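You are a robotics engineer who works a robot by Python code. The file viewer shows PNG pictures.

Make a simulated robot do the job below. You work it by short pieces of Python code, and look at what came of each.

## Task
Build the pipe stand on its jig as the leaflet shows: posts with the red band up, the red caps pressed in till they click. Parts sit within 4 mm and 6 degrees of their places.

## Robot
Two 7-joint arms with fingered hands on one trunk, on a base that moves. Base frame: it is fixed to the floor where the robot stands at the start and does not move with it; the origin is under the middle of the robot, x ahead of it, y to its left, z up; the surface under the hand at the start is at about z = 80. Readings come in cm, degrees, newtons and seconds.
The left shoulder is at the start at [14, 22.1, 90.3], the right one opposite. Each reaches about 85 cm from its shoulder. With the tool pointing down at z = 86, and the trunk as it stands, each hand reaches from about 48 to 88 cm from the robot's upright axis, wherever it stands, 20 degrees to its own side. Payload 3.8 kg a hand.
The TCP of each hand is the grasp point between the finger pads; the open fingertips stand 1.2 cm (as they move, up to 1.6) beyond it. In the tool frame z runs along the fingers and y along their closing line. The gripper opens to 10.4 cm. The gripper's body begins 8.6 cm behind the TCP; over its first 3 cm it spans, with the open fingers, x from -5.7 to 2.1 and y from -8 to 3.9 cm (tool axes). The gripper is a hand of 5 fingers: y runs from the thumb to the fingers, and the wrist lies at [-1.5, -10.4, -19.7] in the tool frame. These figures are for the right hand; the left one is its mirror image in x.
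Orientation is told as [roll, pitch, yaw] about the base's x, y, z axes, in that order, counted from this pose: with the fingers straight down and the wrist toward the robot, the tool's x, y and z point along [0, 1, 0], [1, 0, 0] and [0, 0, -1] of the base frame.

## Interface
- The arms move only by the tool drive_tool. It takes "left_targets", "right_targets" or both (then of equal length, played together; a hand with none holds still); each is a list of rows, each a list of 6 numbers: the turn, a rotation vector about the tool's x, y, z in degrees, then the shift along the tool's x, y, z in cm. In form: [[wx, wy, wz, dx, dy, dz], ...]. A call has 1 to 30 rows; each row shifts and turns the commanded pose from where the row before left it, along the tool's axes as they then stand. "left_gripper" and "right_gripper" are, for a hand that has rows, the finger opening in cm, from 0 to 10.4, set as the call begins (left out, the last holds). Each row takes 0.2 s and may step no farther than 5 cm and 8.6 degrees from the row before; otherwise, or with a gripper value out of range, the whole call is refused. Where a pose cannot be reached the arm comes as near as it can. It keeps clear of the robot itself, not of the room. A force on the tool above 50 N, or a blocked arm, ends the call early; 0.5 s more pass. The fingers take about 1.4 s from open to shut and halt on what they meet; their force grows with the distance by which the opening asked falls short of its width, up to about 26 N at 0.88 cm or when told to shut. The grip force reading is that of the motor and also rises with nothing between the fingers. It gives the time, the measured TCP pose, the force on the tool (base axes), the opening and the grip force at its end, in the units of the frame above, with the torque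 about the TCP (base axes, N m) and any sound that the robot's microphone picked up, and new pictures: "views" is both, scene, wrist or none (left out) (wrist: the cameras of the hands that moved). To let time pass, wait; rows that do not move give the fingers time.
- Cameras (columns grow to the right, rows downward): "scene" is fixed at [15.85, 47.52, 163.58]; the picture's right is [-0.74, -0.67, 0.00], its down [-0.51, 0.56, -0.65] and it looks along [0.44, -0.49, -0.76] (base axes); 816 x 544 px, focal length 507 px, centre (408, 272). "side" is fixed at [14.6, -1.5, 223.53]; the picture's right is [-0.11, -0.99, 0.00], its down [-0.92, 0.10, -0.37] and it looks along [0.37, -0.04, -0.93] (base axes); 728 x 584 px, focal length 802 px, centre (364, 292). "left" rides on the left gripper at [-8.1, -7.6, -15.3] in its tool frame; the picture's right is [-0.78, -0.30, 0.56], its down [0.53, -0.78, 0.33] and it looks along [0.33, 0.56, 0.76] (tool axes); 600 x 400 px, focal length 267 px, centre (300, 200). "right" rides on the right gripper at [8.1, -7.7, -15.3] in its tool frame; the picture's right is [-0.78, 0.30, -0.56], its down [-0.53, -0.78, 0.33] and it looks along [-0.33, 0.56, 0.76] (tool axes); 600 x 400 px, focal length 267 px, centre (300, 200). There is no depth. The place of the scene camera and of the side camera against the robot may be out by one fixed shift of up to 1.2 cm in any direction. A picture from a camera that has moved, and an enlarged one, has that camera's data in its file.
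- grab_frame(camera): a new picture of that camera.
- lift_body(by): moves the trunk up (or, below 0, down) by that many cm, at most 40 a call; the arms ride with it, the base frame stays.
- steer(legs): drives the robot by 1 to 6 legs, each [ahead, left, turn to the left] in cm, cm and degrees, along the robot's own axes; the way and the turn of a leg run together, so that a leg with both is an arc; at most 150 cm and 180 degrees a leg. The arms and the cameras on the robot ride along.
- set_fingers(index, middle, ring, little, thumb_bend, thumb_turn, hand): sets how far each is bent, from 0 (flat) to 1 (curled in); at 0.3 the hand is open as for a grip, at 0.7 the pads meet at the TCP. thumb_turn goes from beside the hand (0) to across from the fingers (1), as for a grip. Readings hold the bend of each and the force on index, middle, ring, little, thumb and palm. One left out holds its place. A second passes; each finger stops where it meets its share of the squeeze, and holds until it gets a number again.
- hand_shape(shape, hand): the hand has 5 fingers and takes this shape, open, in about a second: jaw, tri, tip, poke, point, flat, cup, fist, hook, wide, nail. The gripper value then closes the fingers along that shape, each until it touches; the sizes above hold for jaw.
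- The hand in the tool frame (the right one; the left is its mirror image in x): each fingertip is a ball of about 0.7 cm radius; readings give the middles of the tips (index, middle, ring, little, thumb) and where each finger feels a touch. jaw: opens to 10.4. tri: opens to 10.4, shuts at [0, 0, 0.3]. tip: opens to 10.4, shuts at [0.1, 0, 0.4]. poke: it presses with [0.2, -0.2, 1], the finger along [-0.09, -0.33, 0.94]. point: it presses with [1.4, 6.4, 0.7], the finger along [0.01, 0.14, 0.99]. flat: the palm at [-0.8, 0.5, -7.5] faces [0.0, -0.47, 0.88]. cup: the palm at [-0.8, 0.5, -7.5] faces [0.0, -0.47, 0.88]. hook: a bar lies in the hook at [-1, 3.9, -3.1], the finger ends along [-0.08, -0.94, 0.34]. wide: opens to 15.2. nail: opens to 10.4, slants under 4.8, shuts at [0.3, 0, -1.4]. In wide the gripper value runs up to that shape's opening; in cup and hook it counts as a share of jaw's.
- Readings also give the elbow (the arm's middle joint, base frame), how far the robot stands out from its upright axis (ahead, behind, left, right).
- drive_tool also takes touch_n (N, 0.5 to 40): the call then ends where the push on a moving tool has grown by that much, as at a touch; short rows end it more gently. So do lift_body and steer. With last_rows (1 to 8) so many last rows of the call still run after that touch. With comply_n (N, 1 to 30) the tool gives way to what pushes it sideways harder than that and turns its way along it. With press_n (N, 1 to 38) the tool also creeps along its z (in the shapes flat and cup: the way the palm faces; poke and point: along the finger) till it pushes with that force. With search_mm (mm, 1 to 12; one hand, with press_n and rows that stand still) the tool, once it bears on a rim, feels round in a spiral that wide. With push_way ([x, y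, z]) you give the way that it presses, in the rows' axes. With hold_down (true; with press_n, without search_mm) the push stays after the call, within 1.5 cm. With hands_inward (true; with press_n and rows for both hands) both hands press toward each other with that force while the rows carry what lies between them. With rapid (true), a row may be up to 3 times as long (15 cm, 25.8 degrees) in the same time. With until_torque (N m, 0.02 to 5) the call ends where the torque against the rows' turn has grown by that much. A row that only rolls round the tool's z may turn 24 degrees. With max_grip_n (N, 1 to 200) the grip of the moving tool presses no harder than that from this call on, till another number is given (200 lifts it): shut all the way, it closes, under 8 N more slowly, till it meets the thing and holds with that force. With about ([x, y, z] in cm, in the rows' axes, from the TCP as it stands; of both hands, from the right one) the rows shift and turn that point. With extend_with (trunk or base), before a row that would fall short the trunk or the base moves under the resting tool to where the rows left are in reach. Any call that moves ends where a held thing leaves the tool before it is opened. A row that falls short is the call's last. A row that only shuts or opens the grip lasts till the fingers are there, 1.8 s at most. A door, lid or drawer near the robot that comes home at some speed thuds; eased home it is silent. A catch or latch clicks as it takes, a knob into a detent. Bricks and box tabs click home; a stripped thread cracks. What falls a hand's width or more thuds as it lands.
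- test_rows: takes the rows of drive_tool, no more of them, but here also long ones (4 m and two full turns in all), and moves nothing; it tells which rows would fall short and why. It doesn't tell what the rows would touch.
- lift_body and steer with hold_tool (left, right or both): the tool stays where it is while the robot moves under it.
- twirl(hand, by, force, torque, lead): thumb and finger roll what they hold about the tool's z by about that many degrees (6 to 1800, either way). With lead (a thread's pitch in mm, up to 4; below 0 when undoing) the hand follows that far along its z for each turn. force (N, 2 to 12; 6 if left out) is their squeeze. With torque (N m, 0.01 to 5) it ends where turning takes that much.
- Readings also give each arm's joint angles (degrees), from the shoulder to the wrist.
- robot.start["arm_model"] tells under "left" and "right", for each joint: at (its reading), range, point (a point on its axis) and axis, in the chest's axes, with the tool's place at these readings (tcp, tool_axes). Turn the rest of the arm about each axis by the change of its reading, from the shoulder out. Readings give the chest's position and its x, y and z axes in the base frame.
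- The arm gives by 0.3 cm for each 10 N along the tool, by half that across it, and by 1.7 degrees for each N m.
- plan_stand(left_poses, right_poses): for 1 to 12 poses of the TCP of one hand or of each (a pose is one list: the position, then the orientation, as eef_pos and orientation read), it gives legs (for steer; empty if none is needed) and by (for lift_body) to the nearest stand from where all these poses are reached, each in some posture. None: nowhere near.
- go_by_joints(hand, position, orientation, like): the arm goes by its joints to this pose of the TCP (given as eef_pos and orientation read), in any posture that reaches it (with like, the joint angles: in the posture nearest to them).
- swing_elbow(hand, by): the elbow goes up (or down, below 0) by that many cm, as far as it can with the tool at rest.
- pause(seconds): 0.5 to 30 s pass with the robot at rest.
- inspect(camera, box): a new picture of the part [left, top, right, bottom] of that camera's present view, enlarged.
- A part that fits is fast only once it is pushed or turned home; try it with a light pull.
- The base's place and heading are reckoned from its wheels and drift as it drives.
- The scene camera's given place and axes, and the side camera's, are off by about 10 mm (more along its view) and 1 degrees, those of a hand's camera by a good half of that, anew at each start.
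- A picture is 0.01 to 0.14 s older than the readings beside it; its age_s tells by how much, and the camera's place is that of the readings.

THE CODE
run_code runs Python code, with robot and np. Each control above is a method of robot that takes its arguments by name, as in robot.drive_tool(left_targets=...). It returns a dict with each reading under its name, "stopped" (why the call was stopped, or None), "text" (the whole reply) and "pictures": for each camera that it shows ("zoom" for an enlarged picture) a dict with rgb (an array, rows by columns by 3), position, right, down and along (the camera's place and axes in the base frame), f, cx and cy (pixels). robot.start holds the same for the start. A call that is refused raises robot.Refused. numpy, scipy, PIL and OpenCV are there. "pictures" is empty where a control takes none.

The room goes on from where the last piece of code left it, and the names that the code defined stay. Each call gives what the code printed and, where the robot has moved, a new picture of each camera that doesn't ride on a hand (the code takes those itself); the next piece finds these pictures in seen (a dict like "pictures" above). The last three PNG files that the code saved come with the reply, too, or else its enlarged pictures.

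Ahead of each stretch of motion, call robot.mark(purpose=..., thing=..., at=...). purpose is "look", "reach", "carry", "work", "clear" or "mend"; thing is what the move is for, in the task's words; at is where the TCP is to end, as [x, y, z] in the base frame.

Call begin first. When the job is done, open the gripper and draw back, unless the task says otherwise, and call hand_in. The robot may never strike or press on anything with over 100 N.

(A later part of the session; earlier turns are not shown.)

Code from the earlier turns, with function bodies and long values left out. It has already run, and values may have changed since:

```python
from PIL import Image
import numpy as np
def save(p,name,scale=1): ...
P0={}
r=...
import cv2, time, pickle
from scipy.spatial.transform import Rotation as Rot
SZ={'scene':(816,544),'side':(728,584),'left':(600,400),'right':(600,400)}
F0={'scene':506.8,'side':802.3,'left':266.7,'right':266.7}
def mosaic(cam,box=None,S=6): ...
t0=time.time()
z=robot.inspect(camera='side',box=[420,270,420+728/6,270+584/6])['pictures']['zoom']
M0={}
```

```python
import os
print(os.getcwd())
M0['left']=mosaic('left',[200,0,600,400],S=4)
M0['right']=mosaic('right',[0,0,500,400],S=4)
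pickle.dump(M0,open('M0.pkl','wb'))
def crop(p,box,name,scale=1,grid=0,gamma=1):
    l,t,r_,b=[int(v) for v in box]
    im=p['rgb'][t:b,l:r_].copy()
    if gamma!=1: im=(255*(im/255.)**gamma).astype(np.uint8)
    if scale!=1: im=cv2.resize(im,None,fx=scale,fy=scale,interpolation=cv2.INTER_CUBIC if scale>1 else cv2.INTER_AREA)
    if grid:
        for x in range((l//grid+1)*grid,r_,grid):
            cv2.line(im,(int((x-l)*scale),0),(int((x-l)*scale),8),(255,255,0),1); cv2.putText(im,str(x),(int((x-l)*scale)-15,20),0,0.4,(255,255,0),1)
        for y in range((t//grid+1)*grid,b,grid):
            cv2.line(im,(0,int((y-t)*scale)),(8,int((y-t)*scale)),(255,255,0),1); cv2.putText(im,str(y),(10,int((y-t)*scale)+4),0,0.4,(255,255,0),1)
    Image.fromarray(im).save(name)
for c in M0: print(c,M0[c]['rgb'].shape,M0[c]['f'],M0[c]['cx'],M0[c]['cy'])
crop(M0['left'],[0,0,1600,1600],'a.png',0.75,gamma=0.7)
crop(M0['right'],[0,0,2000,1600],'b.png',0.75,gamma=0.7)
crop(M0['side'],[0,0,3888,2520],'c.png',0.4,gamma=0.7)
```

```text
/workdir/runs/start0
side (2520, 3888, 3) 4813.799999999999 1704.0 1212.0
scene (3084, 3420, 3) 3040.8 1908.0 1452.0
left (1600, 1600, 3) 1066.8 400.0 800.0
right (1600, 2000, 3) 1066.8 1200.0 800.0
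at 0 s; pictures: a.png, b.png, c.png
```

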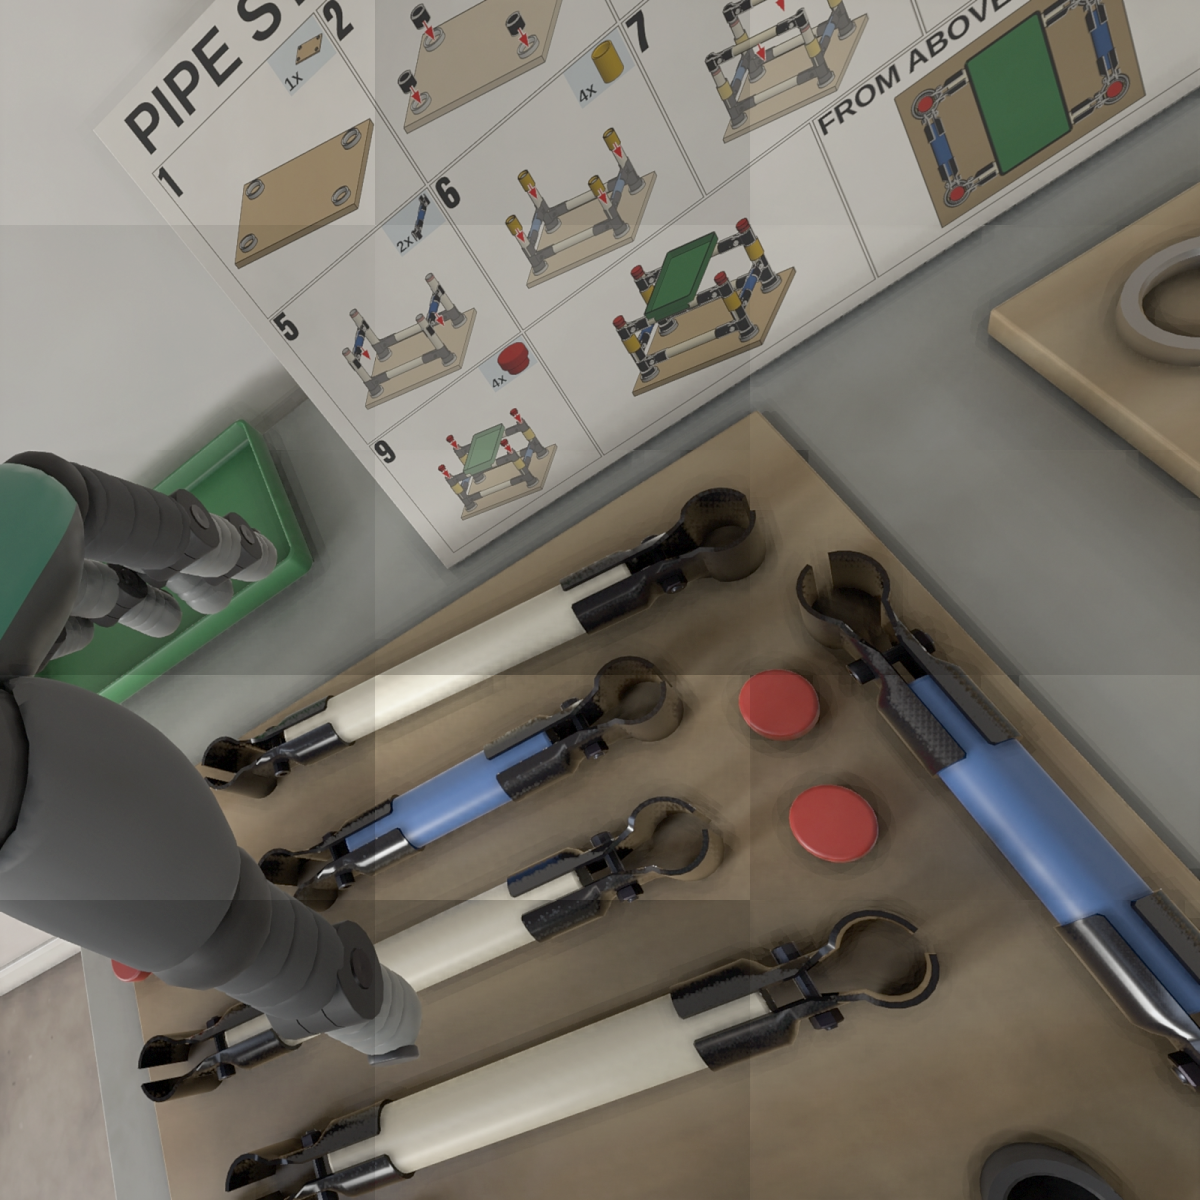

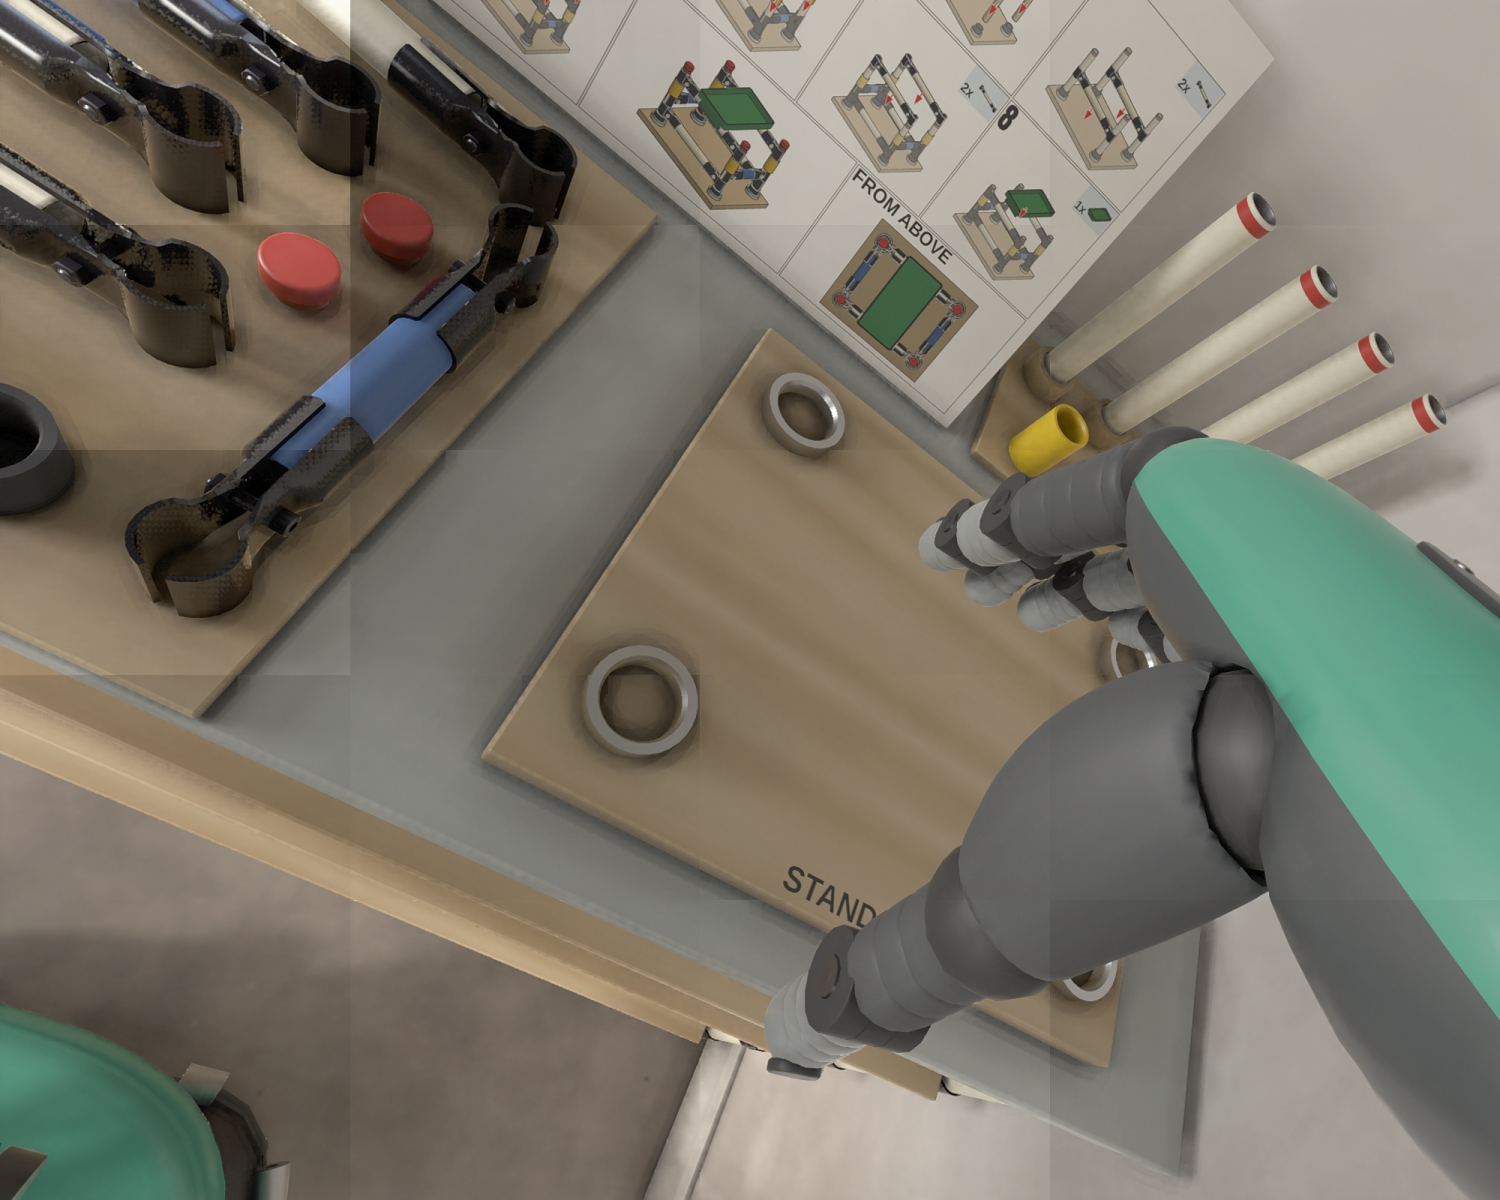

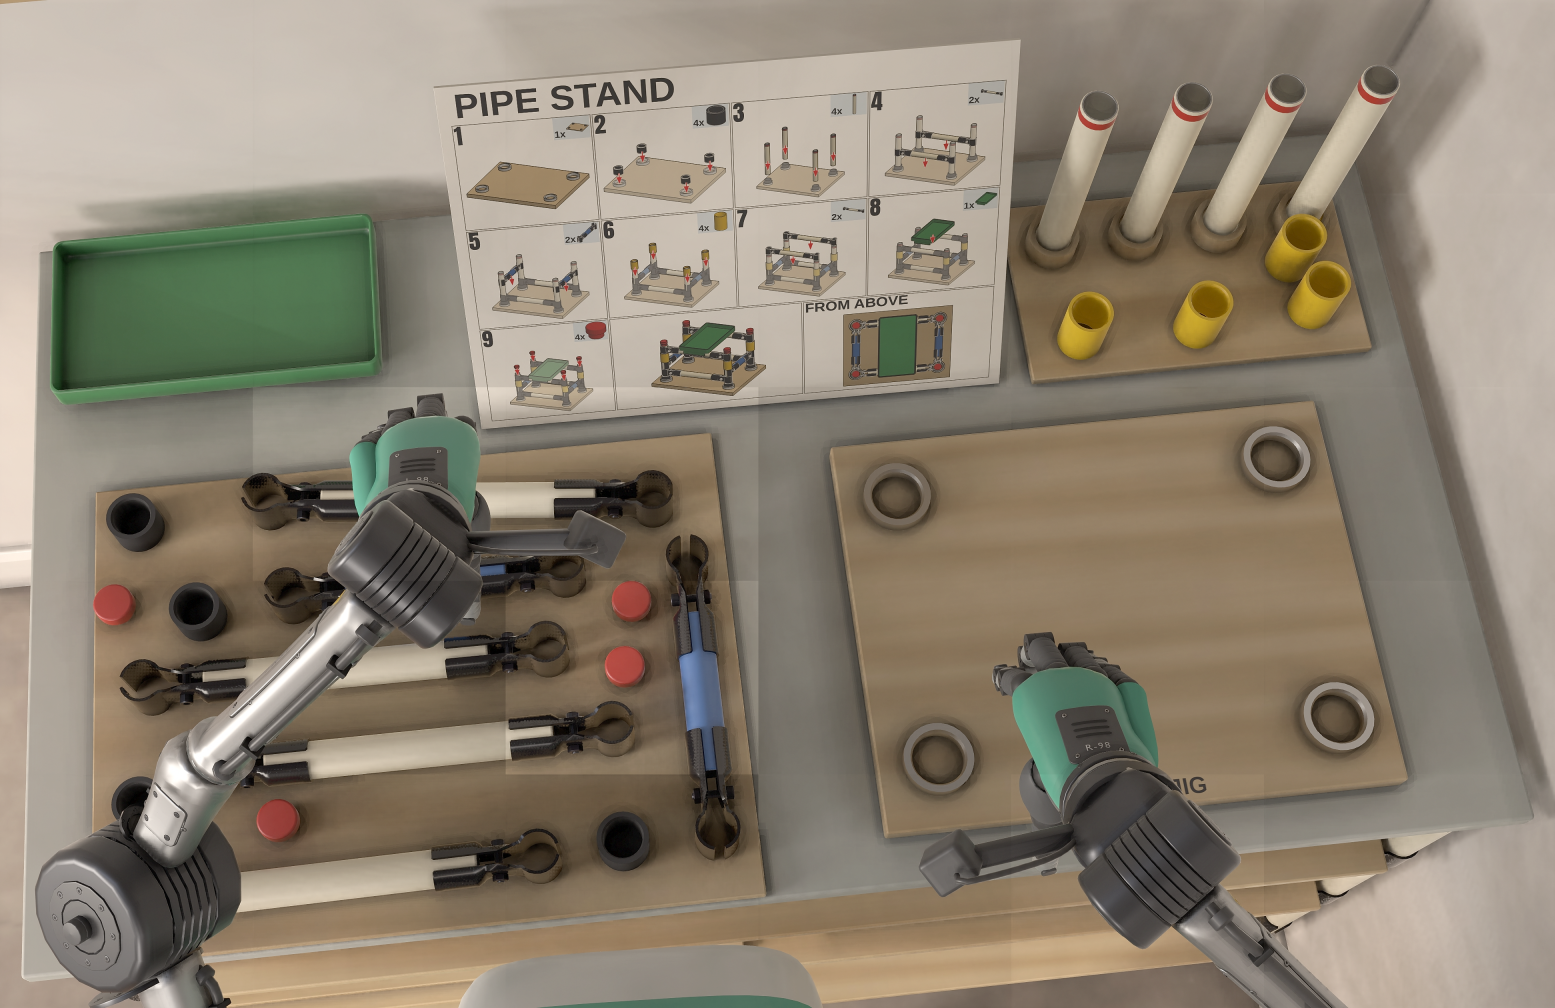

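```python
CORR={c:np.zeros(6) for c in SZ}   # rotvec (rad) in the camera frame, shift (cm) in the camera frame
def campose(p,corr=None):
    R=np.array([p['right'],p['down'],p['along']],float).T
    U,_,Vt=np.linalg.svd(R); R=U@Vt
    c=CORR[p['cam']] if corr is None else corr
    return R@Rot.from_rotvec(c[:3]).as_matrix(), np.array(p['position'],float)+R@c[3:]
def proj(p,X,corr=None):
    R,t=campose(p,corr); Y=(np.asarray(X,float)-t)@R
    return np.stack([p['cx']+p['f']*Y[...,0]/Y[...,2],p['cy']+p['f']*Y[...,1]/Y[...,2]],-1)
def ray(p,uv,corr=None):
    R,t=campose(p,corr); uv=np.asarray(uv,float)
    d=np.stack([(uv[...,0]-p['cx'])/p['f'],(uv[...,1]-p['cy'])/p['f'],np.ones(uv.shape[:-1])],-1)@R.T
    return t,d/np.linalg.norm(d,axis=-1,keepdims=True)
def onz(p,uv,z,corr=None):
    t,d=ray(p,uv,corr); return t+d*((z-t[2])/d[...,2])[...,None]
def tri(obs):
    A=np.zeros((3,3));b=np.zeros(3)
    for p,uv in obs:
        t,d=ray(p,uv); Q=np.eye(3)-np.outer(d,d); A+=Q;b+=Q@t
    X=np.linalg.solve(A,b)
    return X,[np.linalg.norm(np.cross(X-ray(p,uv)[0],ray(p,uv)[1])) for p,uv in obs]
np.set_printoptions(precision=2,suppress=True,linewidth=160)
crop(M0['scene'],[0,0,3420,3084],'a.png',0.4,gamma=0.7)
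```

```text
at 0 s; pictures: a.png
```

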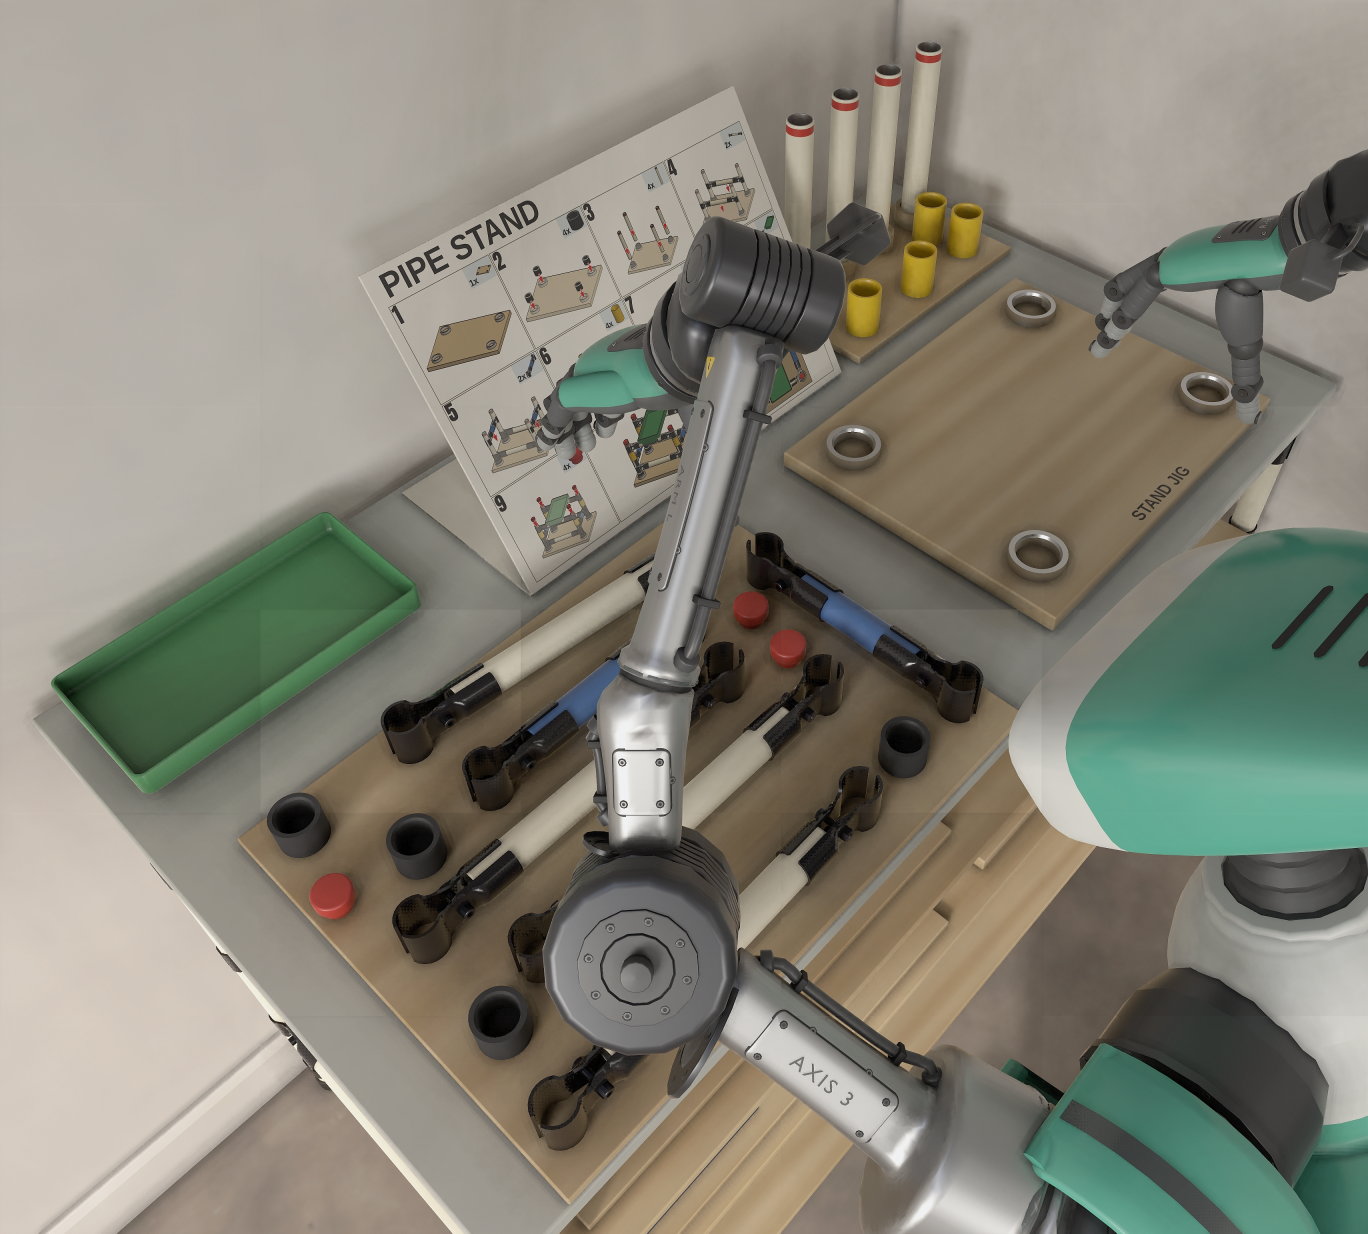

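```python
K={'scene':0.4,'side':0.4,'left':0.75,'right':0.75}
picks={
'ringFL':{'scene':(853,442),'side':(898,494),'right':(806,412)},
'ringFR':{'scene':(1031,304),'side':(1276,456)},
'ringNL':{'scene':(1039,551),'side':(939,757),'right':(641,700)},
'ringNR':{'scene':(1206,389),'side':(1339,715)},
'post1':{'scene':(800,120),'side':(1100,106),'right':(1262,210)},
'post2':{'scene':(845,95),'side':(1193,98),'right':(1325,284)},
'post3':{'scene':(888,71),'side':(1287,89),'right':(1382,350)},
'post4':{'scene':(929,48),'side':(1381,80),'right':(1435,411)},
'y1':{'scene':(864,289),'side':(1090,311),'right':(1070,424)},
'y2':{'scene':(920,250),'side':(1210,300)},
'y3':{'scene':(967,213),'side':(1328,279)},
'y4':{'scene':(930,202),'side':(1304,233)},
'f1':{'scene':(294,818),'side':(132,517)},
'f2':{'scene':(413,838),'side':(195,607)},
'f3':{'scene':(498,1014),'side':(135,800)},
'f4':{'scene':(905,738),'side':(624,836)},
'c1':{'scene':(751,605),'side':(631,599),'left':(779,703),'right':(397,222)},
'c2':{'scene':(788,644),'side':(625,664),'left':(834,822),'right':(298,264)},
'c3':{'scene':(331,892),'side':(113,603)},
'leafTL':{'scene':(359,278),'side':(434,88),'left':(94,130)},
'leafTR':{'scene':(734,88),'side':(1020,41),'right':(1274,61)},
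'leafBL':{'scene':(531,594),'side':(484,428),'left':(449,567)},
'leafBR':{'scene':(841,373),'side':(999,383),'right':(948,426)},
'jigFL':{'scene':(785,455),'side':(831,449),'right':(769,329),'left':(992,312)},
'jigNL':{'scene':(1053,617),'side':(886,835),'right':(484,752)},
'matFR':{'side':(711,434),'left':(757,412),'right':(657,215)},
'matFL':{'scene':(239,841),'side':(97,493)},
'tabFL':{'scene':(35,720),'side':(41,253)},
'tabNR':{'scene':(1338,383),'side':(1530,818),'right':(1180,1175)},
'trayFL':{'scene':(54,683),'side':(54,243)},
'trayFR':{'scene':(327,513),'side':(372,216),'left':(243,422)},
'trayNR':{'scene':(416,587),'side':(378,361)},
'trayNL':{'scene':(140,775),'side':(53,389)},
}
X0={}
for n,o in picks.items():
    X,e=tri([(M0[c],np.array(uv)/K[c]) for c,uv in o.items()]); X0[n]=X
    print(n,X,np.array(e))
```

```text
ringFL [ 68.03 -23.81  82.9 ] [0.33 0.57 0.46]
ringFR [ 68.14 -54.88  81.77] [0.03 0.03]
ringNL [ 46.87 -23.85  82.6 ] [0.28 0.47 0.62]
ringNR [ 46.77 -55.01  81.65] [0.02 0.02]
post1 [ 89.69 -40.3  101.69] [0.26 0.38 0.25]
post2 [ 89.72 -47.41 101.54] [0.24 0.31 0.21]
post3 [ 89.78 -54.55 101.42] [0.18 0.3  0.24]
post4 [ 89.84 -61.74 101.32] [0.15 0.28 0.27]
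y1 [ 80.86 -41.01  85.51] [0.37 0.5  0.48]
y2 [ 81.2  -51.55  84.45] [0.12 0.12]
y3 [ 82.09 -61.66  84.09] [0.01 0.01]
y4 [ 86.6  -60.66  84.06] [0.1 0.1]
f1 [73.27 36.27 81.49] [0.61 0.61]
f2 [65.2  31.33 81.51] [0.54 0.54]
f3 [50.32 35.83 81.45] [0.31 0.31]
f4 [43.5  -0.28 81.71] [0.1 0.1]
c1 [61.93 -2.24 82.6 ] [0.5  0.63 0.41 0.58]
c2 [56.82 -1.21 82.49] [0.5  0.66 0.44 0.66]
c3 [66.51 37.91 80.76] [0.59 0.59]
leafTL [ 93.83   8.16 106.13] [0.48 0.52 0.23]
leafTR [ 92.8  -34.18 106.39] [0.37 0.29 0.28]
leafBL [79.3   8.2  78.76] [0.34 0.7  0.43]
leafBR [ 77.76 -33.85  80.31] [0.55 0.59 0.65]
jigFL [ 73.07 -19.33  81.59] [0.62 0.62 0.5  0.46]
jigNL [ 41.94 -19.26  81.24] [0.12 0.57 0.6 ]
matFR [ 74.99 -10.    82.19] [0.45 0.44 0.03]
matFL [76.87 39.89 78.47] [0.6 0.6]
tabFL [99.61 44.94 78.33] [0.69 0.69]
tabNR [ 38.22 -68.68  78.78] [0.47 0.18 0.61]
trayFL [97.77 42.36 82.71] [0.53 0.53]
trayFR [97.58 16.05 82.93] [0.49 0.7  0.39]
trayNR [84.34 16.13 82.37] [0.56 0.56]
trayNL [84.34 42.21 82.9 ] [0.56 0.56]
at 0 s; pictures: none, as the robot has not moved
```

```python
def sheet(items,name,cols=5,cell=300,gamma=0.6):
    # items: (pic, centre uv, half size px, [polylines], label)
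    rows=(len(items)+cols-1)//cols
    out=np.zeros((rows*cell,cols*cell,3),np.uint8)
    for i,(p,uv,h,lines,lab) in enumerate(items):
        s=cell/(2*h)
        M=np.array([[s,0,(-uv[0]+h+0.5)*s-0.5],[0,s,(-uv[1]+h+0.5)*s-0.5]])
        im=cv2.warpAffine(np.asarray(p['rgb']).astype(np.uint8),M,(cell,cell),flags=cv2.INTER_CUBIC)
        im=(255*(im/255.)**gamma).astype(np.uint8)
        for j,L in enumerate(lines):
            Q=(np.asarray(L)-np.array(uv)+h)*s-0.5
            col=[(0,255,0),(255,0,255),(0,255,255),(255,128,0)][j%4]
            for q in Q: cv2.circle(im,(int(round(q[0]*16)),int(round(q[1]*16))),12,col,-1,cv2.LINE_AA,4)
        cv2.putText(im,lab,(3,14),0,0.45,(255,255,0),1,cv2.LINE_AA)
        out[(i//cols)*cell:(i//cols+1)*cell,(i%cols)*cell:(i%cols+1)*cell]=im
    Image.fromarray(out).save(name)
it=[]
for n in ['ringFL','ringNL','ringNR','post1','y1','f1','f4','c1']:
    for c,uv in picks[n].items():
        p=M0[c]; d=np.dot(X0[n]-p['position'],p['along'])
        it.append((p,np.array(uv)/K[c],p['f']*(4 if 'ring' in n else 3)/d,[],n+' '+c))
sheet(it,'a.png',cols=5,cell=320)
```

```text
at 0 s; pictures: a.png
```

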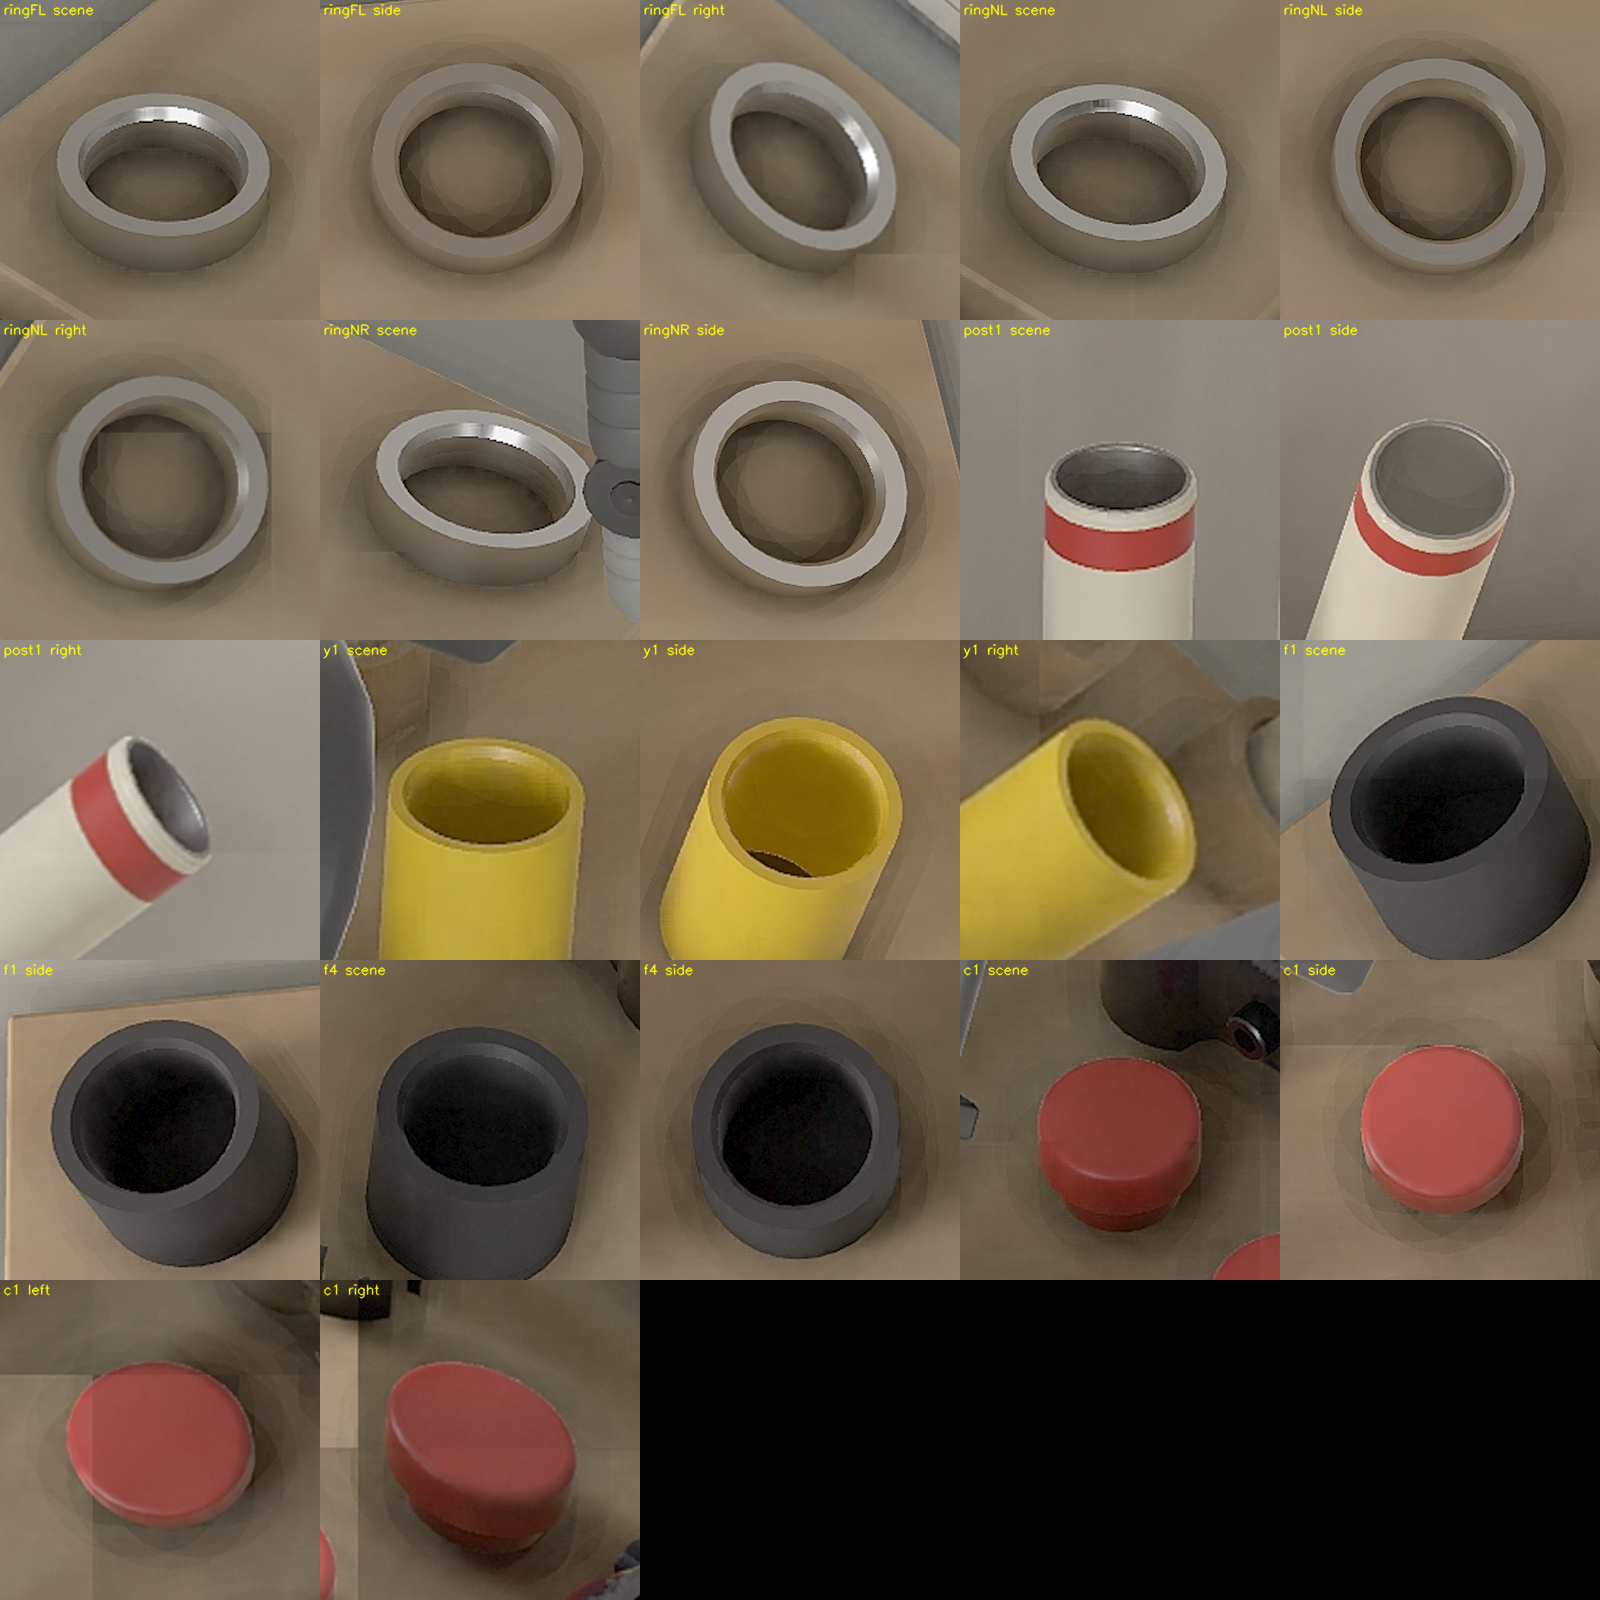

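```python
from scipy.ndimage import map_coordinates, gaussian_filter
from scipy.optimize import minimize
def circ(X,r,n=48,a0=0,a1=2*np.pi):
    a=np.linspace(a0,a1,n,endpoint=False); return np.asarray(X,float)+np.stack([r*np.cos(a),r*np.sin(a),0*a],-1)
def rectify(p,X,half,res=0.02,gamma=0.6):
    g=np.arange(-half,half+res/2,res)
    G=np.stack(list(np.meshgrid(X[0]+g,X[1]+g,indexing='ij'))+[np.full((len(g),len(g)),X[2])],-1)
    uv=proj(p,G)-0.5
    im=cv2.remap(np.asarray(p['rgb']).astype(np.uint8),uv[...,0].astype(np.float32),uv[...,1].astype(np.float32),cv2.INTER_CUBIC,borderMode=cv2.BORDER_REPLICATE)
    return 255*(im/255.)**gamma,g
def fitcirc(p,X,radii,search=0.4,ds=0.06,sig=1.5,free=False,arc=None):
    X=np.array(X,float); res=0.02; half=max(radii)*(1+ds)+search+0.3
    im,g=rectify(p,X,half,res)
    gx=np.stack([gaussian_filter(im[...,k],sig,order=(1,0)) for k in range(3)],-1)
    gy=np.stack([gaussian_filter(im[...,k],sig,order=(0,1)) for k in range(3)],-1)
    a=np.linspace(0,2*np.pi,120,endpoint=False) if arc is None else np.radians(np.linspace(arc[0],arc[1],120))
    ca,sa=np.cos(a),np.sin(a)
    def score(cx,cy,rs,order=1):
        s=0
        for r in rs:
            I=(np.asarray(cx)[...,None]+r*ca+half)/res; J=(np.asarray(cy)[...,None]+r*sa+half)/res
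            v=0
            for k in range(3):
                v=v+(map_coordinates(gx[...,k],[I,J],order=order,mode='nearest')*ca+map_coordinates(gy[...,k],[I,J],order=order,mode='nearest')*sa)**2
            s=s+np.mean((v+0.3)**0.25,-1)
        return s/len(rs)
    o=np.arange(-search,search+0.01,0.04); CX,CY=np.meshgrid(o,o,indexing='ij'); best=(-1,)
    for s in np.arange(1-ds,1+ds+1e-6,0.015) if ds>0 else [1]:
        S=score(CX,CY,np.array(radii)*s,0); i=np.unravel_index(S.argmax(),S.shape)
        if S[i]>best[0]: best=(S[i],CX[i],CY[i],s)
    if free: x0=np.r_[best[1:3],np.array(radii)*best[3]]; fr=lambda x:x[2:]
    elif ds>0: x0=np.r_[best[1:4]]; fr=lambda x:np.array(radii)*x[2]
    else: x0=np.r_[best[1:3]]; fr=lambda x:np.array(radii)
    r=minimize(lambda x:-score(x[0],x[1],fr(x)),x0,method='Nelder-Mead',options=dict(initial_simplex=np.vstack([x0,x0+0.015*np.eye(len(x0))]),xatol=1e-3,fatol=1e-4))
    C=X+np.array([r.x[0],r.x[1],0])
    return dict(C=C,r=fr(r.x),uv=proj(p,C),score=-r.fun)
RAD={'ring':[2.65,2.15],'post':[1.25],'y':[1.75,1.48],'f':[1.95,1.58],'c':[1.5]}
FIT={};it=[]
for n in picks:
    k='ring' if n.startswith('ring') else 'post' if n.startswith('post') else n[0] if len(n)==2 else None
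    if k is None: continue
    for c,uv in picks[n].items():
        p=M0[c]; X=onz(p,np.array(uv)/K[c],X0[n][2])
        f=fitcirc(p,X,RAD[k],search=0.3,free=True); FIT[n,c]=f
        d=np.dot(X0[n]-p['position'],p['along'])
        print(n,c,f['C'],f['r'],round(f['score'],2))
        it.append((p,f['uv'],p['f']*(3.3 if 'ring' in n else 2.4)/d,[proj(p,circ(f['C'],r,24)) for r in f['r']],n+' '+c))
sheet(it[:25],'a.png',cols=5,cell=300); sheet(it[25:],'b.png',cols=5,cell=300)
```

```text
ringFL scene [ 67.77 -23.32  82.9 ] [2.63 2.11] 4.24
ringFL side [ 67.69 -24.23  82.9 ] [2.62 2.1 ] 3.34
ringFL right [ 68.85 -23.72  82.9 ] [2.65 2.12] 3.99
ringFR scene [ 68.15 -54.94  81.77] [2.65 2.13] 4.97
ringFR side [ 68.04 -54.96  81.77] [2.64 2.12] 5.09
ringNL scene [ 46.59 -23.61  82.6 ] [2.64 2.13] 5.17
ringNL side [ 46.58 -24.23  82.6 ] [2.63 2.12] 3.74
ringNL right [ 47.58 -23.65  82.6 ] [2.66 2.14] 3.73
ringNR scene [ 46.67 -55.19  81.65] [2.66 2.14] 4.87
ringNR side [ 46.73 -54.99  81.65] [2.65 2.13] 5.53
post1 scene [ 89.66 -40.   101.69] [1.22] 4.69
post1 side [ 89.42 -40.57 101.69] [1.25] 4.45
post1 right [ 90.78 -40.62 101.69] [1.24] 3.76
post2 scene [ 89.73 -47.25 101.54] [1.22] 4.86
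post2 side [ 89.51 -47.69 101.54] [1.25] 4.61
post2 right [ 90.9  -47.87 101.54] [1.23] 3.74
post3 scene [ 89.76 -54.46 101.42] [1.21] 4.66
post3 side [ 89.58 -54.82 101.42] [1.25] 4.37
post3 right [ 89.99 -54.45 101.42] [1.42] 2.67
post4 scene [ 89.78 -61.66 101.32] [1.21] 4.86
post4 side [ 89.65 -61.95 101.32] [1.25] 4.43
post4 right [ 90.93 -62.25 101.32] [1.22] 3.8
y1 scene [ 80.55 -40.67  85.51] [1.81 1.55] 3.78
y1 side [ 80.55 -41.53  85.51] [1.81 1.55] 3.91
y1 right [ 81.59 -41.16  85.51] [1.82 1.55] 3.38
y2 scene [ 81.29 -51.65  84.45] [1.83 1.57] 3.88
y2 side [ 81.02 -51.62  84.45] [1.83 1.56] 3.7
y3 scene [ 82.25 -62.    84.09] [1.84 1.58] 3.58
y3 side [ 81.95 -61.65  84.09] [1.83 1.57] 3.86
y4 scene [ 86.87 -60.96  84.06] [1.69 1.48] 2.7
y4 side [ 86.48 -60.73  84.06] [1.83 1.57] 4.05
f1 scene [74.13 36.43 81.49] [1.98 1.61] 3.87
f1 side [72.81 35.97 81.49] [1.93 1.57] 3.93
f2 scene [65.87 31.46 81.51] [1.98 1.61] 3.49
f2 side [64.79 31.11 81.51] [1.94 1.56] 3.69
f3 scene [50.65 35.95 81.45] [1.99 1.61] 3.48
f3 side [49.86 35.51 81.45] [1.93 1.57] 3.14
f4 scene [43.66 -0.42 81.71] [1.97 1.6 ] 2.89
f4 side [43.32 -0.18 81.71] [1.93 1.52] 2.6
c1 scene [61.59 -1.74 82.6 ] [1.5] 2.99
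c1 side [61.38 -2.66 82.6 ] [1.49] 3.07
c1 left [62.24 -2.44 82.6 ] [1.54] 2.95
c1 right [62.81 -1.74 82.6 ] [1.52] 2.65
c2 scene [56.45 -0.78 82.49] [1.51] 2.99
c2 side [56.26 -1.63 82.49] [1.5] 3.53
c2 left [57.15 -1.43 82.49] [1.52] 3.55
c2 right [57.63 -0.63 82.49] [1.52] 3.37
c3 scene [67.11 38.17 80.76] [1.53] 3.16
c3 side [66.01 37.56 80.76] [1.49] 3.39
at 0 s; pictures: a.png, b.png
```

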